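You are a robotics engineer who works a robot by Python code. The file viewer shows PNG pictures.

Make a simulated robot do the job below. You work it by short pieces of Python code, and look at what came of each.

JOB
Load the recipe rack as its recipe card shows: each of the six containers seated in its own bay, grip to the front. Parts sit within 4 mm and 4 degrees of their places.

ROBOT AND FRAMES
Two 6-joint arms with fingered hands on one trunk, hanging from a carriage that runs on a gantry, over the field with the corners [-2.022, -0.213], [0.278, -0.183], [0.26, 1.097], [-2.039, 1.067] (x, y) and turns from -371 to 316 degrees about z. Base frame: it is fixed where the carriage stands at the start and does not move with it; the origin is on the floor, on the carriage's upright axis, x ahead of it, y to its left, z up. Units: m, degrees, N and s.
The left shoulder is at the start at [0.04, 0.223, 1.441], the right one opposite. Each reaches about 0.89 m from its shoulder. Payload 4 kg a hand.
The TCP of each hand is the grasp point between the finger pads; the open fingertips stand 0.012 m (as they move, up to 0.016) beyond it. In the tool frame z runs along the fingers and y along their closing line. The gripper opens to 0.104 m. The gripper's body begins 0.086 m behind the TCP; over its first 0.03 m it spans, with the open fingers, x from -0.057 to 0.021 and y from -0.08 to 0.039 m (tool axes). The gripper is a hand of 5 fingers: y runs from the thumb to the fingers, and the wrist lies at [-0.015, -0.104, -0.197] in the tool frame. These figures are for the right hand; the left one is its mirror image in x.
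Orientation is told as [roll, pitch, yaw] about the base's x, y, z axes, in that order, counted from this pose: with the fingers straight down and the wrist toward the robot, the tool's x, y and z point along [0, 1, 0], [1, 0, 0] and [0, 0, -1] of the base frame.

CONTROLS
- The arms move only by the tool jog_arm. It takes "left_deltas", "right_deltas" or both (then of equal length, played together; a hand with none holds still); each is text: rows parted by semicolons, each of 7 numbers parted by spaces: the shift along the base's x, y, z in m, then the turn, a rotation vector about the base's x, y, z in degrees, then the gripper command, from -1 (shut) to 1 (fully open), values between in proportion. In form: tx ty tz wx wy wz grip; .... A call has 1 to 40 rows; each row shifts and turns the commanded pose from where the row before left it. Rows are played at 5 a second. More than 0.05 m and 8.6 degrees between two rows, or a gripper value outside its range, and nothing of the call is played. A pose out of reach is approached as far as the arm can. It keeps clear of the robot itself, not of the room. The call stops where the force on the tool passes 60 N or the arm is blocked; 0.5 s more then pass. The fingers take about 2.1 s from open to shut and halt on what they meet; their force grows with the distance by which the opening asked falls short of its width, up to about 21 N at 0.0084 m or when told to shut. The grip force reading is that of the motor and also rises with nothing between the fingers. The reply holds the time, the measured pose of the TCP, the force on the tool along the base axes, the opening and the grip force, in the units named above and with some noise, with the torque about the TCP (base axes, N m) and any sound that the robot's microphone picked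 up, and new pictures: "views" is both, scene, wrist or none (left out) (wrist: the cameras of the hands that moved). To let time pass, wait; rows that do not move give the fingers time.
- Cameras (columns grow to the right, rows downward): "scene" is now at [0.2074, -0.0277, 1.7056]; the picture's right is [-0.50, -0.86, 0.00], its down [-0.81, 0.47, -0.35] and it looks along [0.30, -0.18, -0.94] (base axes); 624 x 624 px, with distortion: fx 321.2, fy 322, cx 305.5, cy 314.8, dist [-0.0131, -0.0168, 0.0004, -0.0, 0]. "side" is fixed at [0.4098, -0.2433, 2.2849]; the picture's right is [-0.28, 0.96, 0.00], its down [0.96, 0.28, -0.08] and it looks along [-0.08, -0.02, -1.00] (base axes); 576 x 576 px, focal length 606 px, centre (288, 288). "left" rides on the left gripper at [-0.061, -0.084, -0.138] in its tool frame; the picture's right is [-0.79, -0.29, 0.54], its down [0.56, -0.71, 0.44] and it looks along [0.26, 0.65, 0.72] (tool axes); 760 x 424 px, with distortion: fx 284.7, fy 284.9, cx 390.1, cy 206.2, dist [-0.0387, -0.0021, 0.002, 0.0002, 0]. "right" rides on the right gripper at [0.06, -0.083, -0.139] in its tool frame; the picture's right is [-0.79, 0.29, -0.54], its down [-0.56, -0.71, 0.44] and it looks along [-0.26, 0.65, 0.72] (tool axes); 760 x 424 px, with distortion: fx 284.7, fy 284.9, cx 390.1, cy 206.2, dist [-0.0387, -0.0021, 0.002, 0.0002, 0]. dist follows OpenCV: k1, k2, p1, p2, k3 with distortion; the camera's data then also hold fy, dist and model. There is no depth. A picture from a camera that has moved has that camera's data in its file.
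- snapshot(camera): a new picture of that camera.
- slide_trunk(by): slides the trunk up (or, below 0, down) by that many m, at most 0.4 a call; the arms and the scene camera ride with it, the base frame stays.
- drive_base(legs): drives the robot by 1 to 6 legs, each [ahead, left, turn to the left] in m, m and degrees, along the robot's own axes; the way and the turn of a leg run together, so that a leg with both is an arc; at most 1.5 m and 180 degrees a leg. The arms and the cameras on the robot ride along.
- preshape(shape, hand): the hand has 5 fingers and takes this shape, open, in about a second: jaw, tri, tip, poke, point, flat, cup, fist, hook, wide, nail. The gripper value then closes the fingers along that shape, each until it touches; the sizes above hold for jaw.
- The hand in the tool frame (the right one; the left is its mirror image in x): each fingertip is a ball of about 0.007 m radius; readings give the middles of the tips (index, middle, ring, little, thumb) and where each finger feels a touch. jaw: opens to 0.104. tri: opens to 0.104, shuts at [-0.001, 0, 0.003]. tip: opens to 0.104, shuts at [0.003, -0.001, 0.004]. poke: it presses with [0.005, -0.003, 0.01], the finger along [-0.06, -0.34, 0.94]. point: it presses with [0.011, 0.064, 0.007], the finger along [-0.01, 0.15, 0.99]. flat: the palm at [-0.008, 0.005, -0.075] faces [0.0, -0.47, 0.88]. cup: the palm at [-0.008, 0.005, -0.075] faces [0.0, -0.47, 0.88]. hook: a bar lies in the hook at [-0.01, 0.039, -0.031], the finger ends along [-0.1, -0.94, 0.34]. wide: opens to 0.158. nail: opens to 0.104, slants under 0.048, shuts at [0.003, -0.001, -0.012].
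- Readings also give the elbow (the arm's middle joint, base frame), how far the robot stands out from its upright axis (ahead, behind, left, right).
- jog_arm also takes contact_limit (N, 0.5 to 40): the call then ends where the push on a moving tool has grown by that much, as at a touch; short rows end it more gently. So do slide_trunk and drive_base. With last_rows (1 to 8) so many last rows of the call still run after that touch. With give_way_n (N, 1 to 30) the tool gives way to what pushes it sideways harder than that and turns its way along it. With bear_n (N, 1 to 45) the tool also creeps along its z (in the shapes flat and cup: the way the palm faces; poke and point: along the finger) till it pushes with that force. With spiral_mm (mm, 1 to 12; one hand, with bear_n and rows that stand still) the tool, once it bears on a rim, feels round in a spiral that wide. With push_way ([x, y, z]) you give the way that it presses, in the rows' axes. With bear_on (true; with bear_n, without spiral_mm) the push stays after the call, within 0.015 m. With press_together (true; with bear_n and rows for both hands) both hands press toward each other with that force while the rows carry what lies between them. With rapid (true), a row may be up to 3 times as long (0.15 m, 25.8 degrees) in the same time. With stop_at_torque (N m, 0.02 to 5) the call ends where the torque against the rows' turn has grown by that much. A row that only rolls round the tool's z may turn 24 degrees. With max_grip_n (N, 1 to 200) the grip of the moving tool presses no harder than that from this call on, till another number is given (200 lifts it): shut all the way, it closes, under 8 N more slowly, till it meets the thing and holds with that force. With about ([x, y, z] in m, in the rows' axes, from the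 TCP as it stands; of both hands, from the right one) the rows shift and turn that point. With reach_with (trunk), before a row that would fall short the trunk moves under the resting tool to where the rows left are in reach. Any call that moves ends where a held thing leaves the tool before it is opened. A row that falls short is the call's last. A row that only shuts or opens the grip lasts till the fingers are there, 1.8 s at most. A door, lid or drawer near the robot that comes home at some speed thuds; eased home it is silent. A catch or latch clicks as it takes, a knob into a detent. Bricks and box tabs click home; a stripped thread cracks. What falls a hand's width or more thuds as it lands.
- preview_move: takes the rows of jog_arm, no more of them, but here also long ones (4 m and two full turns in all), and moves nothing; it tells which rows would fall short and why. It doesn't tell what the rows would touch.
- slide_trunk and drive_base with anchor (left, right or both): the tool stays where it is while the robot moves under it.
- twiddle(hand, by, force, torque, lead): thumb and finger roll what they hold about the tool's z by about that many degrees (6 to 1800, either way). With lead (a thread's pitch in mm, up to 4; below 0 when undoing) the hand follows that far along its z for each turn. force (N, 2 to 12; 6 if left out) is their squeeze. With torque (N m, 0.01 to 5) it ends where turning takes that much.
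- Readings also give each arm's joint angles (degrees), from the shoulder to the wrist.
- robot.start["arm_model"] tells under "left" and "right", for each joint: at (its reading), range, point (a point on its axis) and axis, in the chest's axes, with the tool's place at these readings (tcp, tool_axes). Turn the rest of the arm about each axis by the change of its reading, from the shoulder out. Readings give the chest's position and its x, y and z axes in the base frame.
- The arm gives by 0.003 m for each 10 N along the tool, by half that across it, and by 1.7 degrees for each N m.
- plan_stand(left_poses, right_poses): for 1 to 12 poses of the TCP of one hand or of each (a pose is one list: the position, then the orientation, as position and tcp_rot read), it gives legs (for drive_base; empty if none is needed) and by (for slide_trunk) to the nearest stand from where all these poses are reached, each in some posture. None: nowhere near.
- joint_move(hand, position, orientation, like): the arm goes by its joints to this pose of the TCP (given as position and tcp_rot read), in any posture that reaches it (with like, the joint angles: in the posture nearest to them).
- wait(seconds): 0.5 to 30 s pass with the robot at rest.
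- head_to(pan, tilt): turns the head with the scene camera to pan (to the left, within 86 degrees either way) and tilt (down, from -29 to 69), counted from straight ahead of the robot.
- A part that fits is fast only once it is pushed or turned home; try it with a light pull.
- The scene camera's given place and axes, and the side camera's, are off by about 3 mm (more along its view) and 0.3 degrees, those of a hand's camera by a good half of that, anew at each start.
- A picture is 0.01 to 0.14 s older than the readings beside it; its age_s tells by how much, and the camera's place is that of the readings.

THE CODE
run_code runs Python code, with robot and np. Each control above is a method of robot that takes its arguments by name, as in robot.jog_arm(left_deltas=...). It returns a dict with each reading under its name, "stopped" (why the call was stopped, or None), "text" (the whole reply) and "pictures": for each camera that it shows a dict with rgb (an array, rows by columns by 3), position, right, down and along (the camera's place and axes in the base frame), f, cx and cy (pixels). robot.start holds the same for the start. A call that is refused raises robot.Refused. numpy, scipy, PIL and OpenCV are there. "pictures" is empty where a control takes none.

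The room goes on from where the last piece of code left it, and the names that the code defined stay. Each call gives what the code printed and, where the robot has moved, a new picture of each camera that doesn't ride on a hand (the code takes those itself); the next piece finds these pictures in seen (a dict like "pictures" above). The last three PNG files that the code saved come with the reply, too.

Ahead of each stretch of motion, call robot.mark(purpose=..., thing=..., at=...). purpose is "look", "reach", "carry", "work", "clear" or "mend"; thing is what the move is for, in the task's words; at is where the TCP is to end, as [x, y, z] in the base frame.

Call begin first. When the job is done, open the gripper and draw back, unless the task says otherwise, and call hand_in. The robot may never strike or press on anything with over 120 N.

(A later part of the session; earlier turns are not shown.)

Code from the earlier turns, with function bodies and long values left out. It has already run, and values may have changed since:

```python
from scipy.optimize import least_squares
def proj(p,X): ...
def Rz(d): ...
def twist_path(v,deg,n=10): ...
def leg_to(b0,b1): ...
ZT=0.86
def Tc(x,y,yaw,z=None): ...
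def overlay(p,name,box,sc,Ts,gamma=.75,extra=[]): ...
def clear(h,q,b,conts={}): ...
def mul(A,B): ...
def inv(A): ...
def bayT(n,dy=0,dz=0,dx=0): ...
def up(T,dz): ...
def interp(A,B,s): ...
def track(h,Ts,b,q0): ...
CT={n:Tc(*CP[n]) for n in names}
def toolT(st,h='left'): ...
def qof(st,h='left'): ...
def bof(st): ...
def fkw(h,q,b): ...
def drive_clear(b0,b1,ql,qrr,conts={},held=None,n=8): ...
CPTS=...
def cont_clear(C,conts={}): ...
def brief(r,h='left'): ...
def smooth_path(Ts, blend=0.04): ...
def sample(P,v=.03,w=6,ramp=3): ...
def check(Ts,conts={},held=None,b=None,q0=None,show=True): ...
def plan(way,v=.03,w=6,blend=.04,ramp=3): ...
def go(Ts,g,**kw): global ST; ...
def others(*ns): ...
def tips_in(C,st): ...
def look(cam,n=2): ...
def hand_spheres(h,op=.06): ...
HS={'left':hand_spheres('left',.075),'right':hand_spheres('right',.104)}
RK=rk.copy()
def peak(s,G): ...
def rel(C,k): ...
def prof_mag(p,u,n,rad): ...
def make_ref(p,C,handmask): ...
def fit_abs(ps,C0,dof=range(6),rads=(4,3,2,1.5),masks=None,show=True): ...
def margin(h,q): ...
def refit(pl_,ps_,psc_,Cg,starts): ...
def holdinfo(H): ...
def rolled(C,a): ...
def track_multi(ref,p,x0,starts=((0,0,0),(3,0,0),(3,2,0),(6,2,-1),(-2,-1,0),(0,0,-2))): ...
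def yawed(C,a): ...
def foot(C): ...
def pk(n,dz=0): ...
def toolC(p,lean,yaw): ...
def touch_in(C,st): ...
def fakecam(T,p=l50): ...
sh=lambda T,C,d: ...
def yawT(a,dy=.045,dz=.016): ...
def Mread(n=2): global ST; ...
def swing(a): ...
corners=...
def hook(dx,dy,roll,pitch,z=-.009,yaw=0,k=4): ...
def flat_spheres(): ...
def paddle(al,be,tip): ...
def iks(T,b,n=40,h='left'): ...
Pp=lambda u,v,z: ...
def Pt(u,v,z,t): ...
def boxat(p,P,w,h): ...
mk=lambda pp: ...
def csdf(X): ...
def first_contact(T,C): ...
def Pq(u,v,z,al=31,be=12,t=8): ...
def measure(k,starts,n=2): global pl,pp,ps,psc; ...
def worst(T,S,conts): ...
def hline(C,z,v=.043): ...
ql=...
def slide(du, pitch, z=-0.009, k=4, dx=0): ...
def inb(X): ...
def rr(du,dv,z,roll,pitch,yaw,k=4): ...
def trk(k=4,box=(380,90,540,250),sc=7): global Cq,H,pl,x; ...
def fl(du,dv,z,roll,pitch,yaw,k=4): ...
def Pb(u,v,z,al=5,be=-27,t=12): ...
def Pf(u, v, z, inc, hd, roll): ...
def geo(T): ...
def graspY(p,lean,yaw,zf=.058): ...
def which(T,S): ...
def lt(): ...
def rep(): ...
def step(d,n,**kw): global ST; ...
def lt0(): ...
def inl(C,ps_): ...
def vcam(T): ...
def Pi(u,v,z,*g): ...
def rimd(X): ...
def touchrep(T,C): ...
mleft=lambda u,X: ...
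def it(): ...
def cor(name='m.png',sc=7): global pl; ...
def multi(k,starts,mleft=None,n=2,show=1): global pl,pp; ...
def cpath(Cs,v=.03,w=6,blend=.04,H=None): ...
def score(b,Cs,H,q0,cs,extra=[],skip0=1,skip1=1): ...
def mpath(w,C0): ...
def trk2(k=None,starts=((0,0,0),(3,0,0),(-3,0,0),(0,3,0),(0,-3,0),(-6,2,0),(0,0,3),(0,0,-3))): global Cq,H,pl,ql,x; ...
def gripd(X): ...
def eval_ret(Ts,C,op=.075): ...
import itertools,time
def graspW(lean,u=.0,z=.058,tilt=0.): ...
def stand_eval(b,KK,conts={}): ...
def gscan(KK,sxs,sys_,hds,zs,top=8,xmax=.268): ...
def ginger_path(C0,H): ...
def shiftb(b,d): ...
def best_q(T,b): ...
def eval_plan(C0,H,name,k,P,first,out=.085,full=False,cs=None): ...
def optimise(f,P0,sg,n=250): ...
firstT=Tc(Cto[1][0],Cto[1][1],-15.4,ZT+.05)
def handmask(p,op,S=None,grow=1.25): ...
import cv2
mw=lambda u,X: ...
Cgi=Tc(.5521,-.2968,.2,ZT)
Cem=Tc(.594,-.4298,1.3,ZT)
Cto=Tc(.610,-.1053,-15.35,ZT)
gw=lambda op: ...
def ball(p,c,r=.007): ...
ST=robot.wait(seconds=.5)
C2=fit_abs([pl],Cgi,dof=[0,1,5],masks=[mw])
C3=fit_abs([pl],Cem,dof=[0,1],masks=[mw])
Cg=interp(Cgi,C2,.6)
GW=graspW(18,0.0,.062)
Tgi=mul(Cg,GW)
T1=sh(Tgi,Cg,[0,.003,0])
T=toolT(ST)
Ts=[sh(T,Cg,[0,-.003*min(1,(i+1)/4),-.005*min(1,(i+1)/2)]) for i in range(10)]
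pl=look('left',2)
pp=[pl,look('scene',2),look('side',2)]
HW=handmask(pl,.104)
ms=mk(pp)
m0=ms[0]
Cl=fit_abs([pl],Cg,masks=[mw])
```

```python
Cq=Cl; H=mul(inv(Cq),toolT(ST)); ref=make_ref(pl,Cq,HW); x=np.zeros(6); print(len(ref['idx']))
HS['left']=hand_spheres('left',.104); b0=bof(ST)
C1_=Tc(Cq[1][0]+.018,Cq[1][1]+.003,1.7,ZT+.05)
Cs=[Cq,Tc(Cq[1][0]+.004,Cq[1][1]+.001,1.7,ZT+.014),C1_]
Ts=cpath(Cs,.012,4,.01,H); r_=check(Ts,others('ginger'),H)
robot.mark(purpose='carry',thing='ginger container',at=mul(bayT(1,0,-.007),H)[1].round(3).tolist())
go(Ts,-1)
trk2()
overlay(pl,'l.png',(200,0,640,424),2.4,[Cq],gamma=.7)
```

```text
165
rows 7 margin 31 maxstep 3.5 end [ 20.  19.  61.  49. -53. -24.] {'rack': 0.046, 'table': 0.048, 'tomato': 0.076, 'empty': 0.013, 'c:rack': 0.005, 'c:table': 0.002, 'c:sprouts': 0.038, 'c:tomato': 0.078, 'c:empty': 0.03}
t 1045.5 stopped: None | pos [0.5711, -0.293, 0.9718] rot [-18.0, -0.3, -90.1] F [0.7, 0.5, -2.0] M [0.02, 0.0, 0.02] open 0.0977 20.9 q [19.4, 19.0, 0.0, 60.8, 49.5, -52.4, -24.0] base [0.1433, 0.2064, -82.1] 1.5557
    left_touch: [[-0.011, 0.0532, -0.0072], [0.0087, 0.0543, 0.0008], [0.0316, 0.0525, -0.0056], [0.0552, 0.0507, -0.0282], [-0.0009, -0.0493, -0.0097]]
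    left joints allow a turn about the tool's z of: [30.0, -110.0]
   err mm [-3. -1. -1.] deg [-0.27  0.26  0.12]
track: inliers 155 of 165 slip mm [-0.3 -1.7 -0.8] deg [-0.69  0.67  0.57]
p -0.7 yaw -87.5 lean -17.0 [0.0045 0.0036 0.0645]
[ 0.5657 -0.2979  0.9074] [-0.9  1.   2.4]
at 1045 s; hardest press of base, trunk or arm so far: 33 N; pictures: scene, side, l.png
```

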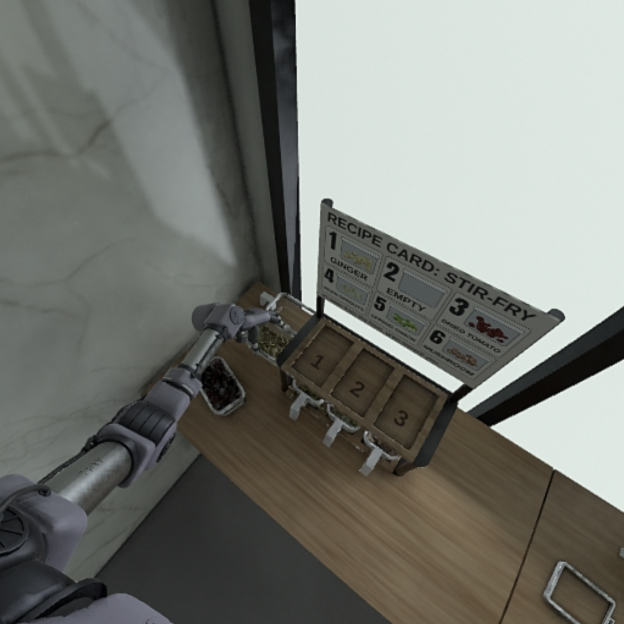

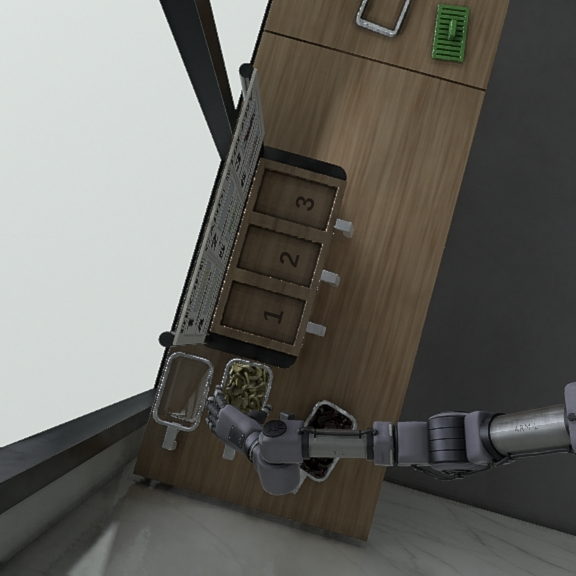

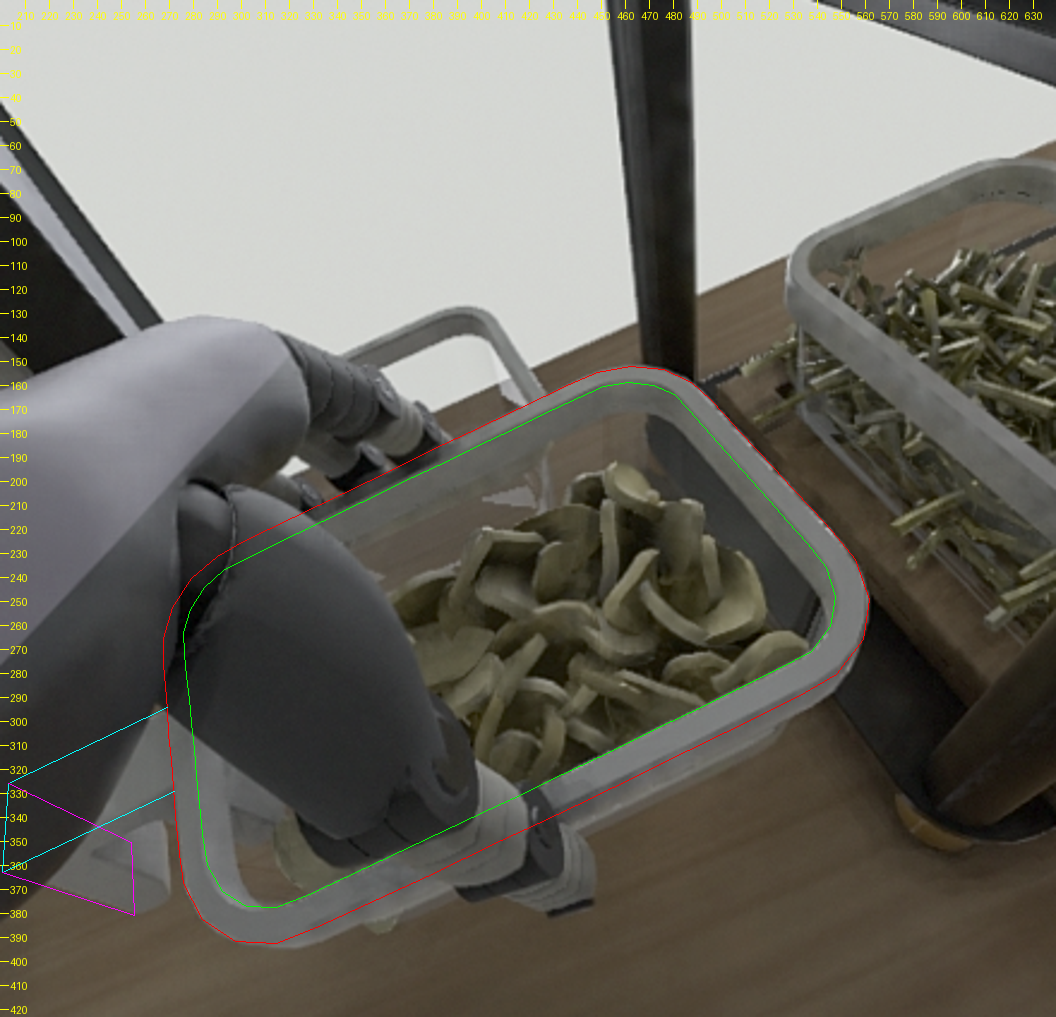

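```python
RK[6]+=0  # upper top stays as measured; offsets are given per move
for ce in ((.63,-.28),(.62,-.27),(.64,-.29)):
    Ce=Tc(*ce,RK[2]+90,RK[6]+.03)
    Cs=[Cq,Tc(.60,-.262,14,1.0),Ce]; Ts=cpath(Cs,.03,6,.06,H); r_=check(Ts,others('ginger'),H)
    b2=shiftb(b0,bayT(1,.085)[1]-Ce[1]); leg,res=drive_clear(b0,b2,r_[0][-1],qof(ST,'right'),others('ginger'),H); print(b2,{k:v for k,v in res.items() if v<.15})
    T2=cpath([bayT(1,.085,.03),bayT(1,.03,.016),bayT(1,0,.012),bayT(1,0,-.007)],.02,4,.02,H); check(T2,others('ginger'),H,b2,r_[0][-1])
```

```text
rows 18 margin 23 maxstep 10.0 end [ 19.   8.  96. -25. -92.  79.] {'empty': 0.041, 'c:rack': 0.024, 'c:table': 0.055, 'c:sprouts': 0.054, 'c:tomato': 0.064, 'c:empty': 0.04}
[ -0.1051   0.2707 -82.1      1.5558] {'l:rack': 0.079, 'l:wall': 0.108, 'c:rack': 0.03, 'c:wall': 0.129, 'xmax': np.float64(0.145)}
rows 8 margin 24 maxstep 5.0 end [ 31.   4.  71. -29. -79.  85.] {'rack': 0.04, 'c:rack': -0.007}
rows 18 margin 22 maxstep 10.1 end [ 17.   7.  99. -26. -93.  79.] {'empty': 0.041, 'c:rack': 0.024, 'c:table': 0.055, 'c:sprouts': 0.054, 'c:tomato': 0.064, 'c:empty': 0.04}
[ -0.0951   0.2607 -82.1      1.5558] {'l:rack': 0.079, 'l:wall': 0.117, 'c:rack': 0.03, 'c:wall': 0.139, 'xmax': np.float64(0.145)}
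rows 8 margin 23 maxstep 4.8 end [ 28.   3.  74. -30. -81.  84.] {'rack': 0.04, 'c:rack': -0.007}
rows 18 margin 24 maxstep 10.0 end [ 20.   9.  94. -24. -91.  79.] {'empty': 0.041, 'c:rack': 0.024, 'c:wall': 0.079, 'c:table': 0.055, 'c:sprouts': 0.054, 'c:tomato': 0.064, 'c:empty': 0.04}
[ -0.1151   0.2807 -82.1      1.5558] {'l:rack': 0.079, 'l:wall': 0.098, 'c:rack': 0.03, 'c:wall': 0.119, 'xmax': np.float64(0.145)}
rows 8 margin 25 maxstep 5.2 end [ 33.   5.  67. -29. -78.  85.] {'rack': 0.04, 'c:rack': -0.007}
at 1045 s; hardest press of base, trunk or arm so far: 33 N; pictures: none, as the robot has not moved
```

```python
Ce=Tc(.635,-.28,RK[2]+90,RK[6]+.03)
Ts=cpath([Cq,Tc(.60,-.262,14,1.0),Ce],.03,6,.06,H); r_=check(Ts,others('ginger'),H)
r=go(Ts,-1); trk2()
if r['stopped'] is None and ql>.6 and np.abs(np.degrees(x[3:])).max()<4:
    b0=bof(ST); b2=shiftb(b0,bayT(1,.085)[1]-Cq[1]); leg,res=drive_clear(b0,b2,qof(ST),qof(ST,'right'),others('ginger'),H); print(b2,{k:v for k,v in res.items() if v<.15})
    if res['c:rack']>.02:
        ST=robot.drive_base(legs=[leg]); brief(ST); trk2(1)
overlay(pl,'l.png',(0,0,760,424),1.6,[Cq],gamma=.7,extra=[pk(1,.002),pk(2,.002),pk(3,.002)])
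```

```text
rows 18 margin 23 maxstep 10.0 end [ 19.   9.  96. -24. -92.  79.] {'empty': 0.041, 'c:rack': 0.024, 'c:wall': 0.079, 'c:table': 0.055, 'c:sprouts': 0.054, 'c:tomato': 0.064, 'c:empty': 0.04}
t 1049.4 stopped: None | pos [0.6307, -0.2754, 1.191] rot [-17.5, 0.9, -1.6] F [-0.6, 0.4, -3.5] M [-0.03, -0.03, 0.04] open 0.0981 20.7 q [18.3, 8.9, 0.0, 96.5, -24.1, -91.8, 79.8] base [0.1433, 0.2064, -82.1] 1.5558
    left_touch: [[-0.0103, 0.0545, -0.008], [0.0089, 0.0536, 0.002], [0.0309, 0.0515, -0.0032], [0.0549, 0.0514, -0.0254], [-0.0011, -0.0497, -0.0097]]
    left joints allow a turn about the tool's z of: [190.0, -40.0]
   err mm [-0.6  0.1 -0.7] deg [-0.44  0.24  0.15]
track: inliers 146 of 165 slip mm [-0.4 -0.9 -1.3] deg [-0.6   2.69  0.56]
p -0.7 yaw -87.5 lean -15.0 [0.0034 0.0027 0.0643]
[ 0.6332 -0.2815  1.1269] [ 0.3  2.4 91. ]
[ -0.1088   0.2721 -82.1      1.5558] {'l:rack': 0.078, 'l:wall': 0.103, 'c:rack': 0.029, 'c:wall': 0.125, 'xmax': np.float64(0.144)}
t 1051.5 stopped: None | pos [0.3831, -0.2098, 1.1912] rot [-17.5, 0.8, -1.6] F [-0.5, -0.2, -2.7] M [0.01, 0.01, 0.01] open 0.0977 20.6 q [18.3, 9.0, 0.0, 96.5, -24.0, -91.7, 79.6] base [-0.1051, 0.2725, -82.3] 1.5556
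    left_touch: [[-0.0106, 0.0549, -0.0087], [0.009, 0.0526, 0.0023], [0.0308, 0.0522, -0.0039], [0.055, 0.0509, -0.0251], [-0.0007, -0.0497, -0.0102]]
track: inliers 151 of 165 slip mm [-0.4 -0.8 -1.3] deg [-0.51  2.7   0.58]
p -0.6 yaw -87.5 lean -15.2 [0.0045 0.0026 0.0644]
vs bay 1 : out 85.2  right -5.5  up 29.8 mm; roll 0.30 pitch 2.34 yaw 0.10
[[151.1, 33.6, 27.4], [19.2, 33.4, 32.7], [151.2, -44.4, 26.9], [19.3, -44.6, 32.3]]
at 1051 s; hardest press of base, trunk or arm so far: 33 N; pictures: scene, side, l.png
```

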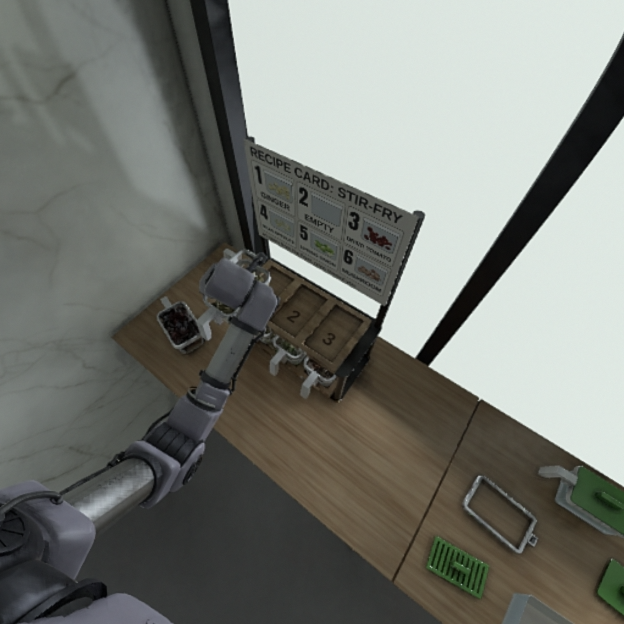

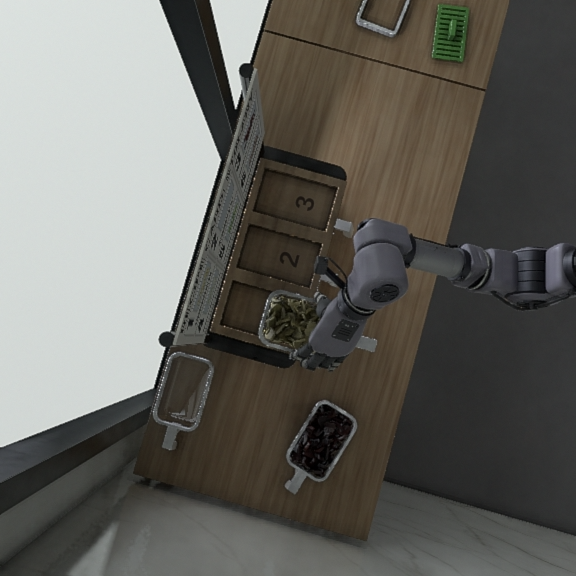

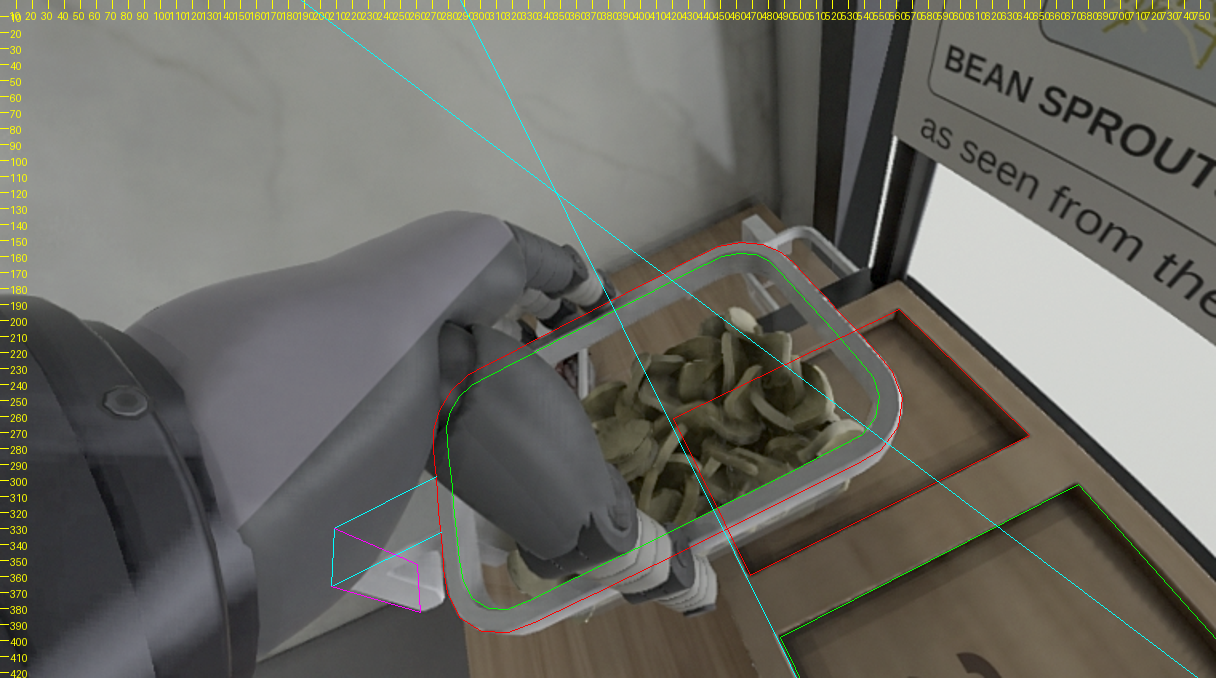

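```python
def fit_pockets(p,ks,mask=None,dz0=.002,dof=(0,1,2),show=True):
    P=[];D=[]
    for k in ks:
        Q=pk(k,dz0)
        for a,b in zip(Q[:-1],Q[1:]):
            for s in np.linspace(.08,.92,25): P.append(a+(b-a)*s); D.append((b-a)/np.linalg.norm(b-a))
    P=np.array(P); D=np.array(D); d=np.zeros(3); dof=list(dof)
    front=((P-p['position'])@p['along'])/np.linalg.norm(P-p['position'],axis=1)>.55; P=P[front]; D=D[front]
    def un(d):
        u=proj(p,P+d); t=proj(p,P+d+D*.001)-u; t/=np.linalg.norm(t,axis=1)[:,None]; return u,np.c_[-t[:,1],t[:,0]]
    for rad in (3,2,1.5):
        u,n=un(d); s,G=prof_mag(p,u,n,rad); off,mag,ok=peak(s,G); h,w=p['rgb'].shape[:2]
        ok&=(mag>2)&(u[:,0]>3)&(u[:,0]<w-4)&(u[:,1]>3)&(u[:,1]<h-4)
        if mask is not None: ok&=mask(u,P)
        e=u+n*off[:,None]
        def f(y):
            dd=np.zeros(3); dd[dof]=y; o=((un(dd)[0]-e)*n).sum(1)[ok]/.5; return np.sign(o)*np.sqrt(np.log1p(o*o))
        s=least_squares(f,d[dof],x_scale=.001); d[dof]=s.x
    o=bayT(1)[0].T@d*1000
    if show: print('pocket offset out %.1f right %.1f up %.1f'%(o[0],o[1],o[2]+dz0*1000),'inliers',int((np.abs(s.fun)<1).sum()),'of',int(ok.sum()))
    return d
def contmask(p,C,hm):
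    X=np.r_[CPTS@C[0].T+C[1]]; u=proj(p,X); m=hm.copy(); cv2.fillConvexPoly(m,cv2.convexHull(np.clip(u,-2000,2000).astype(np.int32)),1)
    m=cv2.dilate(m,np.ones((7,7),np.uint8))
    return lambda u,X:m[np.clip(u[:,1].round().astype(int),0,423),np.clip(u[:,0].round().astype(int),0,759)]==0
pl=look('left',3); pp=[pl,look('scene',2),look('side',2)]
ms=mk(pp); m0=ms[0]; ms[0]=lambda u,X: mw(u,X)&m0(u,X)
Ca=fit_abs(pp,Cq,masks=ms); rel(Ca,1); Cl=fit_abs([pl],Cq,masks=[mw]); rel(Cl,1)
d=fit_pockets(pl,(1,2),contmask(pl,Cq,HW)); d=fit_pockets(pl,(1,2),contmask(pl,Cq,HW),dof=(0,1))
fit_pockets(pp[2],(2,3),dof=(0,1)); fit_pockets(pp[1],(2,3),dof=(0,1));
```

```text
abs fit inliers 502 of 705 pos [ 0.3856 -0.2171  1.1268] rpy [ 0.27  2.46 90.94]
vs bay 1 : out 84.9  right -5.6  up 29.5 mm; roll 0.27 pitch 2.46 yaw 0.15
abs fit inliers 128 of 163 pos [ 0.3857 -0.217   1.1269] rpy [ 0.27  2.38 90.87]
vs bay 1 : out 85.0  right -5.6  up 29.7 mm; roll 0.27 pitch 2.38 yaw 0.08
pocket offset out 0.9 right 0.6 up 4.1 inliers 69 of 69
pocket offset out -0.4 right 0.3 up 2.0 inliers 65 of 65
pocket offset out -0.5 right -0.2 up 2.0 inliers 189 of 192
pocket offset out 0.5 right 1.1 up 2.0 inliers 189 of 195
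at 1051 s; hardest press of base, trunk or arm so far: 33 N; pictures: none, as the robot has not moved
```

```python
Cq=Cl; H=mul(inv(Cq),toolT(ST)); ref=make_ref(pl,Cq,HW); x=np.zeros(6)
Ts=plan([mul(bayT(1,.025,.017),H),mul(bayT(1,0.0005,.010),H)],v=.016,w=2,blend=.03,ramp=2); r_=check(Ts,others('ginger'),H)
go(Ts,-1); trk2(1)
d=fit_pockets(pl,(1,2),contmask(pl,Cq,HW)); d=fit_pockets(pl,(1,2),contmask(pl,Cq,HW),dof=(0,1),dz0=.003)
overlay(pl,'l.png',(260,100,700,424),2.6,[Cq],gamma=.7,extra=[pk(1,.003),pk(2,.003),foot(Cq)])
```

```text
rows 8 margin 24 maxstep 4.5 end [ 33.   5.  71. -29. -83.  82.] {'rack': 0.046, 'c:rack': 0.01}
t 1053.4 stopped: None | pos [0.3782, -0.2969, 1.1715] rot [-15.1, 0.4, -1.6] F [0.4, 0.3, -2.9] M [-0.01, -0.02, 0.02] open 0.0981 21.6 q [32.5, 4.2, 0.0, 70.8, -29.7, -82.6, 82.5] base [-0.1056, 0.2734, -82.2] 1.5556
    left_touch: [[-0.0116, 0.0531, -0.0083], [0.0091, 0.0527, 0.0023], [0.0316, 0.0523, -0.0043], [0.0543, 0.0513, -0.025], [-0.001, -0.0499, -0.0106]]
    left joints allow a turn about the tool's z of: [170.0, -70.0]
   err mm [-0.2  0.2 -0.3] deg [ 0.   -0.23  0.05]
track: inliers 147 of 176 slip mm [ 0.   0.1 -0. ] deg [ 0.16  0.21 -0.04]
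p -0.5 yaw -87.6 lean -14.7 [0.0039 0.0029 0.0641]
vs bay 1 : out 0.9  right -0.1  up 10.2 mm; roll -0.04 pitch 0.43 yaw 0.06
[[66.8, 39.0, 9.7], [-65.2, 38.9, 10.7], [66.9, -39.0, 9.8], [-65.1, -39.1, 10.7]]
pocket offset out 4.5 right 2.6 up 21.5 inliers 39 of 39
pocket offset out -0.6 right -1.7 up 3.0 inliers 34 of 47
at 1053 s; hardest press of base, trunk or arm so far: 33 N; pictures: scene, side, l.png
```

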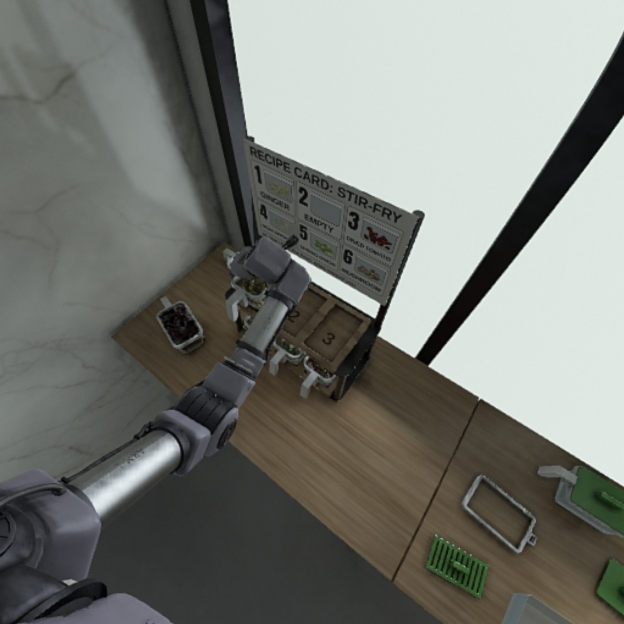

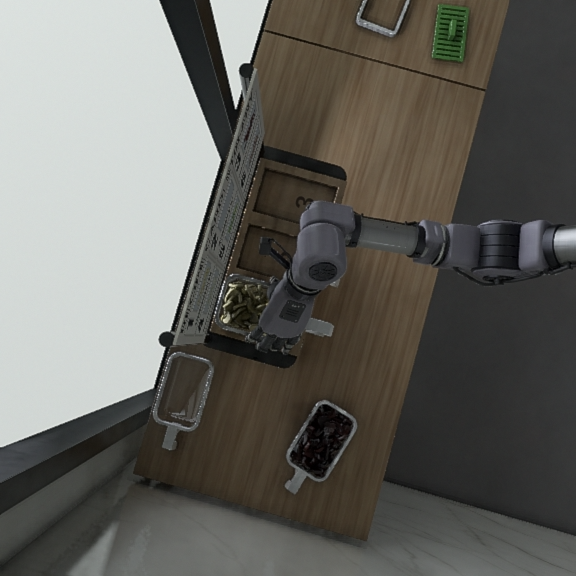

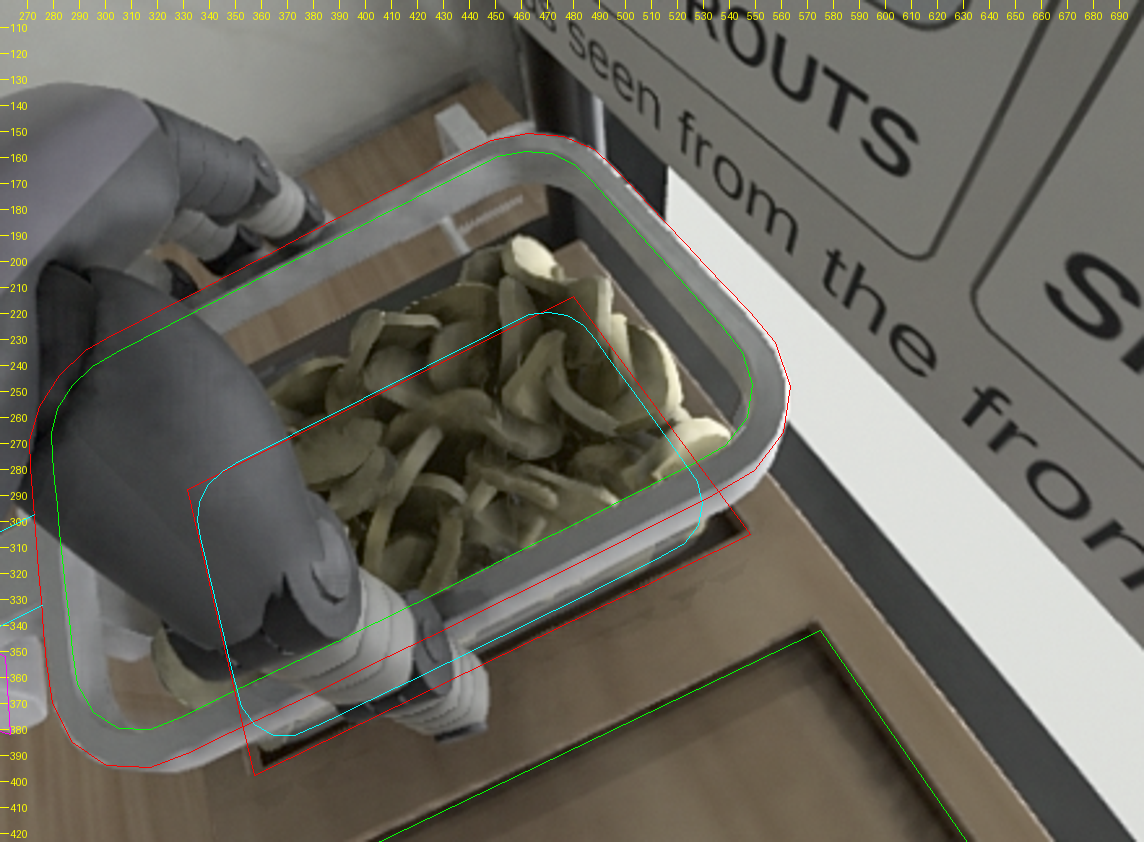

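```python
Ts=plan([mul(bayT(1,0,.006,.0012),H),mul(bayT(1,0,-.0085,.0012),H)],v=.003,w=1,blend=.002,ramp=1); print(len(Ts))
go(Ts,-1,contact_limit=5); trk2(1)
overlay(pl,'l.png',(260,100,700,424),2.6,[Cq],gamma=.7,extra=[pk(1,.003),pk(2,.003)])
```

```text
8
t 1056.3 stopped: None | pos [0.3808, -0.2975, 1.1528] rot [-14.9, 0.6, -1.6] F [0.3, 0.3, -0.8] M [0.02, -0.1, 0.09] open 0.0987 21.1 q [32.4, 4.4, 0.0, 67.8, -29.7, -80.1, 84.0] base [-0.1056, 0.2734, -82.2] 1.5556
    left_touch: [[-0.0113, 0.052, -0.0078], [0.0085, 0.0525, 0.0017], [0.0312, 0.0508, -0.004], [0.0545, 0.05, -0.0254], [-0.0001, -0.051, -0.0096]]
    left joints allow a turn about the tool's z of: [170.0, -60.0]
   err mm [ 1.4  0.7 -0. ] deg [-0.22  0.15  0.06]
track: inliers 151 of 176 slip mm [ 0.5  0.8 -0. ] deg [ 0.03 -0.14 -0.61]
p -0.6 yaw -88.1 lean -15.1 [0.0035 0.0021 0.0649]
vs bay 1 : out 1.4  right -1.7  up -9.4 mm; roll 0.04 pitch -0.23 yaw -0.48
[[67.7, 36.7, -9.1], [-64.3, 37.8, -9.6], [67.1, -41.3, -9.1], [-64.9, -40.2, -9.6]]
at 1056 s; hardest press of base, trunk or arm so far: 33 N; pictures: scene, side, l.png
```

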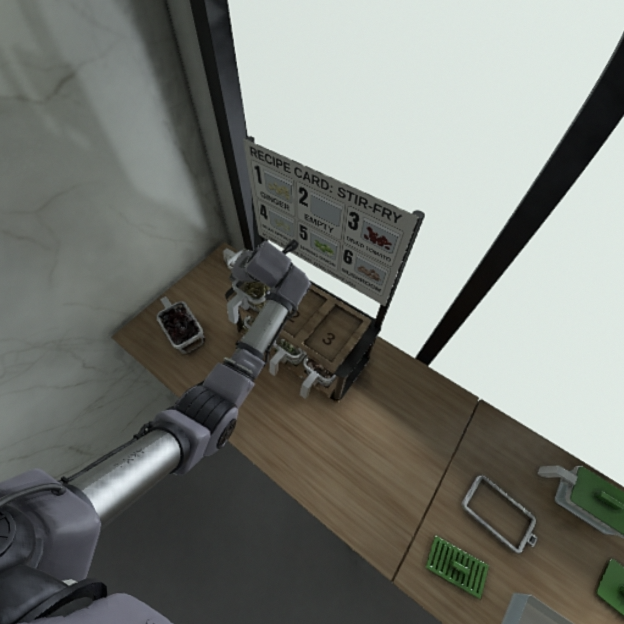

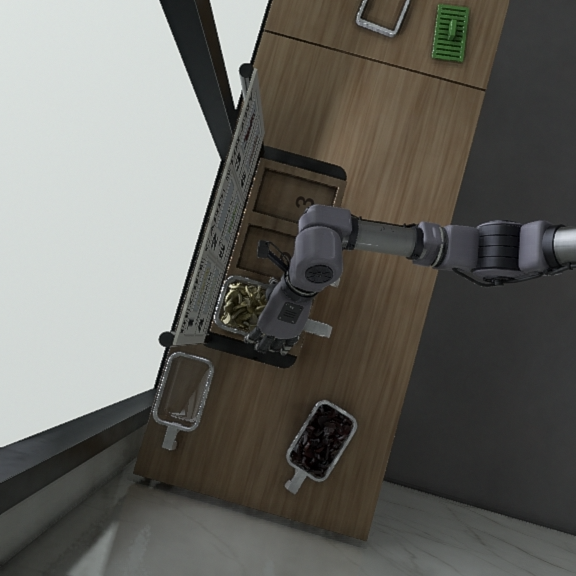

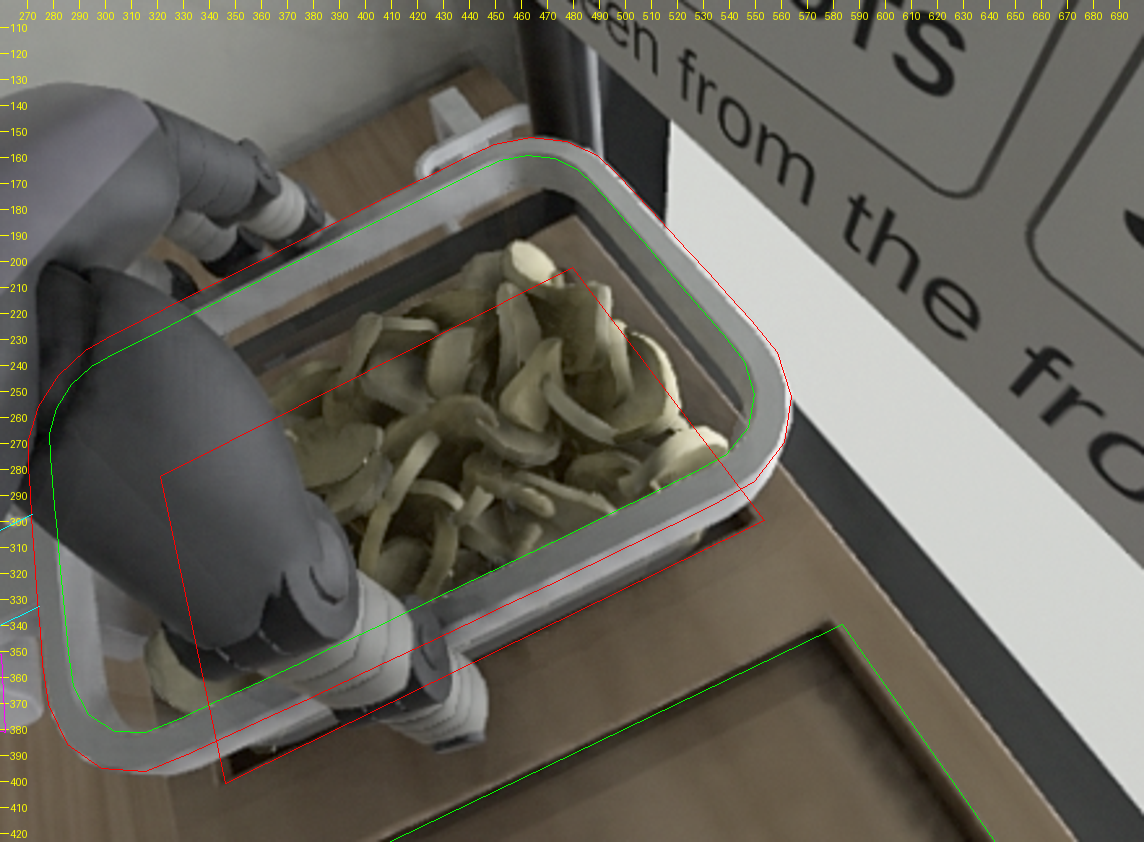

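```python
T=toolT(ST); Tup=(T[0],T[1]+[0,.02,.05])
robot.mark(purpose='clear',thing='ginger container',at=Tup[1].round(3).tolist())
go([T]*4,gw(.13))
print(tips_in(Cq,ST))
Ts=plan([up(T,.03),Tup],v=.015,w=3,blend=.02,ramp=1); HS['left']=hand_spheres('left',.13); r_=check(Ts,others('ginger'))
tp=tips_in(Cq,ST)
if np.abs(tp[:,1]).min()>63 and 'left_touch' not in ST:
    go(Ts,gw(.13))
pl=look('left',2); pp=[pl,look('scene',2),look('side',2)]; HW=handmask(pl,.13)
ms=mk(pp); m0=ms[0]; ms[0]=lambda u,X: mw(u,X)&m0(u,X)
Ca=fit_abs(pp,Cq,masks=ms); rel(Ca,1); print(corners(Ca,1))
overlay(pl,'l.png',(260,100,700,424),2.6,[Ca],gamma=.7,extra=[pk(1,.002),pk(2,.002)])
```

```text
t 1058.2 stopped: None | pos [0.3798, -0.2981, 1.1519] rot [-14.8, 0.8, -1.7] F [0.1, 0.2, -0.6] M [-0.03, -0.01, 0.01] open 0.1303 0.1 q [32.4, 4.4, 0.0, 67.6, -29.5, -80.0, 83.9] base [-0.1056, 0.2735, -82.2] 1.5556
    left_mean force: [0.16, -0.04, 0.42]
    right_mean force: [-0.11, 0.1, -0.1]
    left joints allow a turn about the tool's z of: [170.0, -60.0]
   err mm [-1.  -0.6 -0.9] deg [ 0.11  0.2  -0.1 ]
[[-10.5 -69.   72.2]
 [ 10.6 -69.7  64. ]
 [ 33.6 -69.4  62.1]
 [ 62.9 -65.5  74.9]
 [  6.7  75.1  70.3]]
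rows 5 margin 26 maxstep 3.8 end [ 31.   6.  79. -28. -89.  79.] {'rack': 0.044}
t 1059.6 stopped: None | pos [0.3807, -0.278, 1.203] rot [-14.9, 0.8, -1.7] F [-0.2, -0.2, 0.4] M [0.0, 0.01, 0.02] open 0.1303 0.0 q [31.3, 5.4, 0.0, 79.3, -28.1, -89.2, 78.7] base [-0.1056, 0.2735, -82.2] 1.5556
    left joints allow a turn about the tool's z of: [200.0, -90.0]
   err mm [-0.1 -0.5  0.2] deg [ 0.01  0.2  -0.1 ]
abs fit inliers 466 of 648 pos [ 0.3818 -0.3021  1.0906] rpy [ 0.18  0.41 90.32]
vs bay 1 : out -0.0  right -0.6  up -6.6 mm; roll 0.18 pitch 0.41 yaw -0.47
[[66.3, 37.9, -7.0], [-65.7, 39.0, -6.0], [65.7, -40.1, -7.2], [-66.3, -39.0, -6.3]]
at 1060 s; hardest press of base, trunk or arm so far: 33 N; pictures: scene, side, l.png
```

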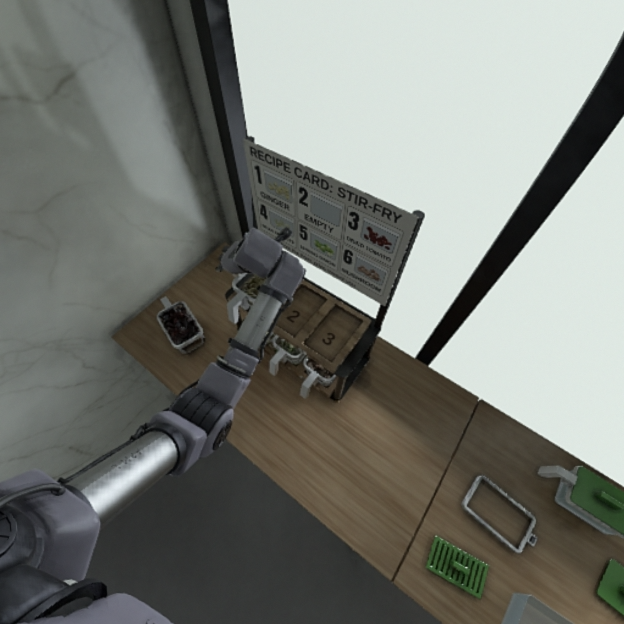

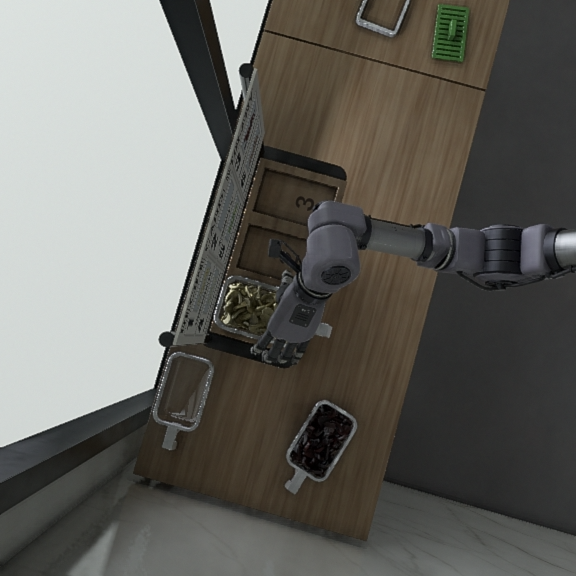

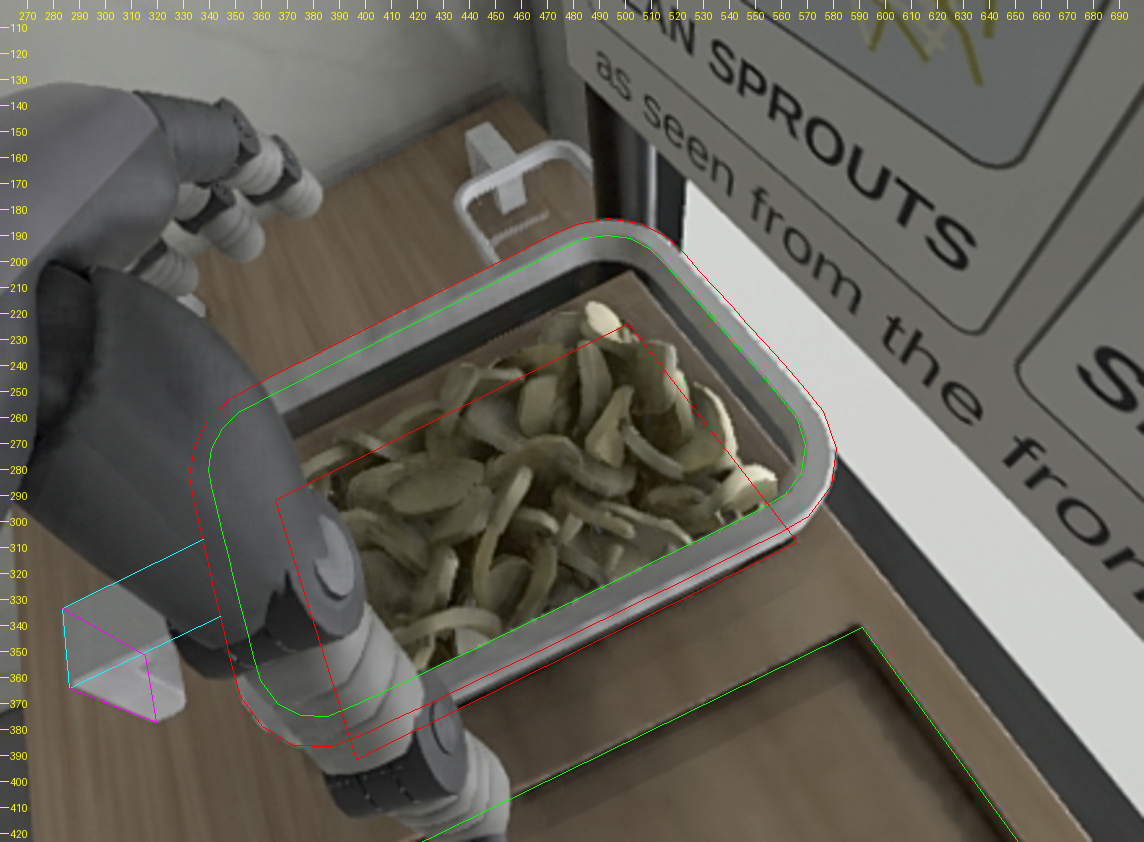

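```python
CT['ginger']=bayT(1,0,-.007); b0=bof(ST); qn=qof(ST)
GW=graspW(16,-.002,.060); Tto=mul(Cto,GW); HS['left']=hand_spheres('left',.13)
for bS in ([.17,.36,-82.2],[.15,.35,-82.2],[.19,.38,-84],[.14,.33,-80]):
    bS=np.r_[bS,b0[3]]; leg,res=drive_clear(b0,bS,qn,qof(ST,'right'),CT,n=16); Ta=fkw('left',qn,bS); print(bS,Ta[1].round(3),{k:v for k,v in res.items() if v<.1})
    Ts=sample(smooth_path([Ta,mul(Tc(.585,-.085,8,ZT+.12),GW),up(Tto,.05),Tto],.06),.035,7,3); r_=check(Ts,others('tomato'),None,bS,qn)
    P=np.r_[bS,.57,-.07,15,1.02,.65,-.19]; HS['left']=hand_spheres('left',.104); o=eval_plan(Cto,GW,'tomato',3,P,firstT,full=True,out=.17); HS['left']=hand_spheres('left',.13)
    print('   ',o if np.isscalar(o) else (round(o[1]),{k:round(v,3) for k,v in o[2].items() if v<.08},o[6].round(3),o[4][-1].round()))
```

```text
[  0.17     0.36   -82.2      1.5556] [ 0.655 -0.19   1.203] {'l:rack': 0.064, 'l:wall': 0.071, 'l:ginger': 0.029}
rows 20 margin 24 maxstep 14.3 end [ 28.  21.  39.  62. -55. -56.] {'wall': 0.047, 'table': 0.047}
    -80
[  0.15     0.35   -82.2      1.5556] [ 0.635 -0.2    1.203] {'l:rack': 0.064, 'l:wall': 0.091, 'l:ginger': 0.029}
rows 20 margin 19 maxstep 14.8 end [ 29.  23.  34.  65. -56. -60.] {'wall': 0.047, 'table': 0.047}
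    -80
[  0.19     0.38   -84.       1.5556] [ 0.657 -0.185  1.203] {'l:rack': 0.064, 'l:wall': 0.067, 'l:ginger': 0.029}
rows 19 margin 25 maxstep 14.7 end [ 27.  20.  40.  61. -54. -53.] {'wall': 0.047, 'table': 0.047}
    -80
[  0.14     0.33   -80.       1.5556] [ 0.646 -0.201  1.203] {'l:rack': 0.064, 'l:wall': 0.082, 'l:ginger': 0.029}
rows 20 margin 21 maxstep 14.7 end [ 29.  22.  36.  65. -57. -60.] {'wall': 0.047, 'table': 0.047}
    -80
at 1060 s; hardest press of base, trunk or arm so far: 33 N; pictures: none, as the robot has not moved
```

```python
def eval2(C0,H,name,k,P,first,z,full=False,cs=None,mid=(.13,.03)):
    b=np.r_[P[:3],z]; cs=others(name) if cs is None else cs
    Cm=Tc(P[3],P[4],P[5],P[6]); Ce=Tc(P[7],P[8],P[9],P[10]); b2=np.r_[P[11:14],z]
    Cs=[C0,first,Cm,Ce]; Ts=cpath(Cs,.06,13,.05,H); T0=mul(C0,H)
    q0=best_q(T0,b)
    if q0 is None: return -100
    qs=track('left',[T0]+Ts,b,q0)
    if qs is None: return -90
    Cd=mul(fkw('left',qs[-1],b2),inv(H))
    Cs2=[Cd,bayT(k,*mid),bayT(k,0,.012)]; T2=cpath(Cs2,.06,13,.04,H)
    q2=track('left',T2+[mul(bayT(k,0,-.007),H)],b2,qs[-1])
    if q2 is None: return -80
    m=min(margin('left',q) for q in np.r_[qs,q2]); res={}
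    for T,q in list(zip(Ts,qs[1:]))[2:]:
        for kk,v in clear('left',q,b,cs).items(): res[kk]=min(res.get(kk,9),v)
        for kk,v in cont_clear(mul(T,inv(H)),cs).items():
            if kk!='table': res['c:'+kk]=min(res.get('c:'+kk,9),v)
    for T in T2:
        C=mul(T,inv(H))
        if (inv(bayT(k))[0]@C[1]+inv(bayT(k))[1])[0]>mid[0]+.03:
            for kk,v in cont_clear(C,cs).items(): res['i:'+kk]=min(res.get('i:'+kk,9),v+.008)
    leg=leg_to(b[:3],b2[:3])
    for x_,y_,a in twist_path(leg[:2],leg[2],12):
        bb=np.r_[b[:2]+Rz(b[2])[:2,:2]@[x_,y_],b[2]+a,z]
        for kk,v in cont_clear(mul(fkw('left',qs[-1],bb),inv(H)),cs).items(): res['d:'+kk]=min(res.get('d:'+kk,9),v)
    res['wall0']=clear('left',qs[0],b,{})['wall']
    c=min(res.values()); L=np.abs(np.diff(np.r_[qs,q2],axis=0)).max(1).sum()
    s=min(m,25)+min(c,.03)*1000-L*.02-np.linalg.norm(b2[:2]-b[:2])*4-abs(b2[2]-b[2])*.02-max(0,b[0]-.26)*1000
    if full: return s,m,res,qs,q2,b,b2,Cs,Cs2
    return s
HS['left']=hand_spheres('left',.104); t0=time.time()
f=lambda P:eval2(Cto,GW,'tomato',3,P,firstT,b0[3])
P0=[.19,.38,-84,.58,-.07,15,.99,.63,-.06,90,1.08,-.29,.38,-84]; print(f(P0))
PT,s=optimise(f,P0,[.025,.025,3,.015,.02,8,.02,.02,.02,6,.02,.03,.03,3],330)
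o=eval2(Cto,GW,'tomato',3,PT,firstT,b0[3],full=True); print(PT.round(3),o[0],o[1],{k:round(v,3) for k,v in o[2].items() if v<.08},o[8][0][1]); print(o[3][::2].round()); print(o[4].round()); print(time.time()-t0)
```

```text
21.42621148824722
[  0.24    0.396 -89.217   0.588  -0.035   7.704   1.044   0.672  -0.05   75.339   1.072  -0.326   0.336 -82.307] 48.05488114269749 24.434535837503237 {'wall': 0.048, 'c:wall': 0.069, 'i:rack': 0.047, 'd:wall': 0.069, 'd:ginger': 0.033, 'wall0': 0.047} [ 0.1562 -0.0547  1.0725]
[[ 17.  20.  55.  57. -52. -40.]
 [ 10.  23.  74.  52. -57. -26.]
 [ -8.  28. 109.  35. -59.  15.]
 [-12.  25. 118.  13. -65.  45.]
 [ -8.  19. 115.  -5. -74.  64.]
 [ -3.  15. 111. -16. -84.  78.]]
[[  2.  13. 108. -20. -87.  80.]
 [  9.  10. 103. -23. -89.  79.]
 [ 19.   6.  94. -28. -91.  80.]
 [ 28.   4.  81. -31. -88.  82.]
 [ 36.   2.  66. -33. -82.  86.]
 [ 43.   2.  53. -34. -77.  90.]
 [ 47.   1.  45. -35. -74.  92.]
 [ 47.   1.  41. -36. -71.  94.]]
84.09966802597046
at 1060 s; hardest press of base, trunk or arm so far: 33 N; pictures: none, as the robot has not moved
```

```python
bS=np.r_[.235,.396,-89.2,b0[3]]; HS['left']=hand_spheres('left',.13)
leg,res=drive_clear(b0,bS,qn,qof(ST,'right'),CT,n=16); Ta=fkw('left',qn,bS); print(leg,Ta[1].round(3),{k:v for k,v in res.items() if v<.15})
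Ts=sample(smooth_path([Ta,mul(Tc(.595,-.085,5,ZT+.12),GW),up(Tto,.045)],.06),.035,7,3); r_=check(Ts,others('tomato'),None,bS,qn); print(r_[0][::2].round())
```

```text
[-0.09743827145210592, 0.3496021125737586, -7.0] [ 0.649 -0.209  1.203] {'l:rack': 0.064, 'l:wall': 0.071, 'l:ginger': 0.029}
rows 17 margin 27 maxstep 12.7 end [ 12.  23.  69.  55. -57. -31.] {'wall': 0.047}
[[ 30.   6.  81. -27. -88.  77.]
 [ 25.   7.  86. -22. -85.  71.]
 [ 17.  10.  93. -13. -78.  61.]
 [ 10.  13.  97.  -3. -71.  50.]
 [  4.  17.  99.   9. -65.  38.]
 [  0.  20.  99.  22. -59.  23.]
 [  1.  23.  93.  37. -56.   4.]
 [  8.  23.  78.  50. -56. -19.]
 [ 12.  23.  69.  55. -57. -31.]]
at 1060 s; hardest press of base, trunk or arm so far: 33 N; pictures: none, as the robot has not moved
```

```python
robot.mark(purpose='reach',thing='dried tomato container',at=Tto[1].round(3).tolist())
ST=robot.drive_base(legs=[leg]); brief(ST)
pl=look('left',2); pp=[pl,look('scene',2),look('side',2)]
ms=mk(pp); m0=ms[0]; ms[0]=lambda u,X: mw(u,X)&m0(u,X)
Ca=fit_abs(pp,CT['ginger'],masks=ms); rel(Ca,1)
Ts=plan([mul(Tc(.595,-.085,5,ZT+.12),GW),up(Tto,.045)],v=.035,w=7,blend=.06,ramp=3); r_=check(Ts,others('tomato'))
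if ST['stopped'] is None and r_ is not None and min(r_[1].values())>.03:
    go(Ts,gw(.13))
    pl=look('left',2); C2=fit_abs([pl],Cto,dof=[0,1,5],masks=[mw]); print(tips_in(C2,ST))
    overlay(pl,'l.png',(200,0,640,424),2.4,[C2],gamma=.7)
```

```text
t 1062.0 stopped: None | pos [0.6513, -0.2108, 1.2022] rot [-15.0, 0.8, -8.8] F [1.0, 0.5, 0.8] M [-0.01, 0.01, 0.01] open 0.1303 0.1 q [31.4, 5.3, 0.0, 79.2, -28.1, -89.2, 78.7] base [0.243, 0.3964, -89.5] 1.5561
code268:10: RuntimeWarning: invalid value encountered in cast
  mw=lambda u,X:HW[np.clip(u[:,1].round().astype(int),0,423),np.clip(u[:,0].round().astype(int),0,759)]==0
abs fit inliers 532 of 720 pos [ 0.3826 -0.3034  1.088 ] rpy [-1.35  0.1  90.27]
vs bay 1 : out -1.3  right -1.4  up -9.2 mm; roll -1.35 pitch 0.10 yaw -0.51
rows 17 margin 27 maxstep 12.6 end [ 12.  23.  70.  55. -56. -30.] {'wall': 0.047}
t 1065.9 stopped: None | pos [0.6093, -0.1038, 0.9695] rot [-16.2, 0.0, -105.2] F [0.0, -0.2, -0.5] M [0.02, 0.06, 0.01] open 0.1303 0.1 q [11.9, 22.6, 0.0, 69.8, 54.5, -56.7, -29.8] base [0.2435, 0.3966, -89.5] 1.5561
    left joints allow a turn about the tool's z of: [40.0, -140.0]
   err mm [0.4 1.2 1.6] deg [0.05 0.19 0.15]
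abs fit inliers 143 of 166 pos [ 0.6097 -0.1054  0.86  ] rpy [  0.     0.   -15.78]
[[-11.5 -69.1 118.1]
 [ 10.2 -71.  110.3]
 [ 33.2 -69.6 107.9]
 [ 62.5 -64.2 119.9]
 [ -0.1  73.6 114.8]]
at 1066 s; hardest press of base, trunk or arm so far: 33 N; pictures: scene, side, l.png
```

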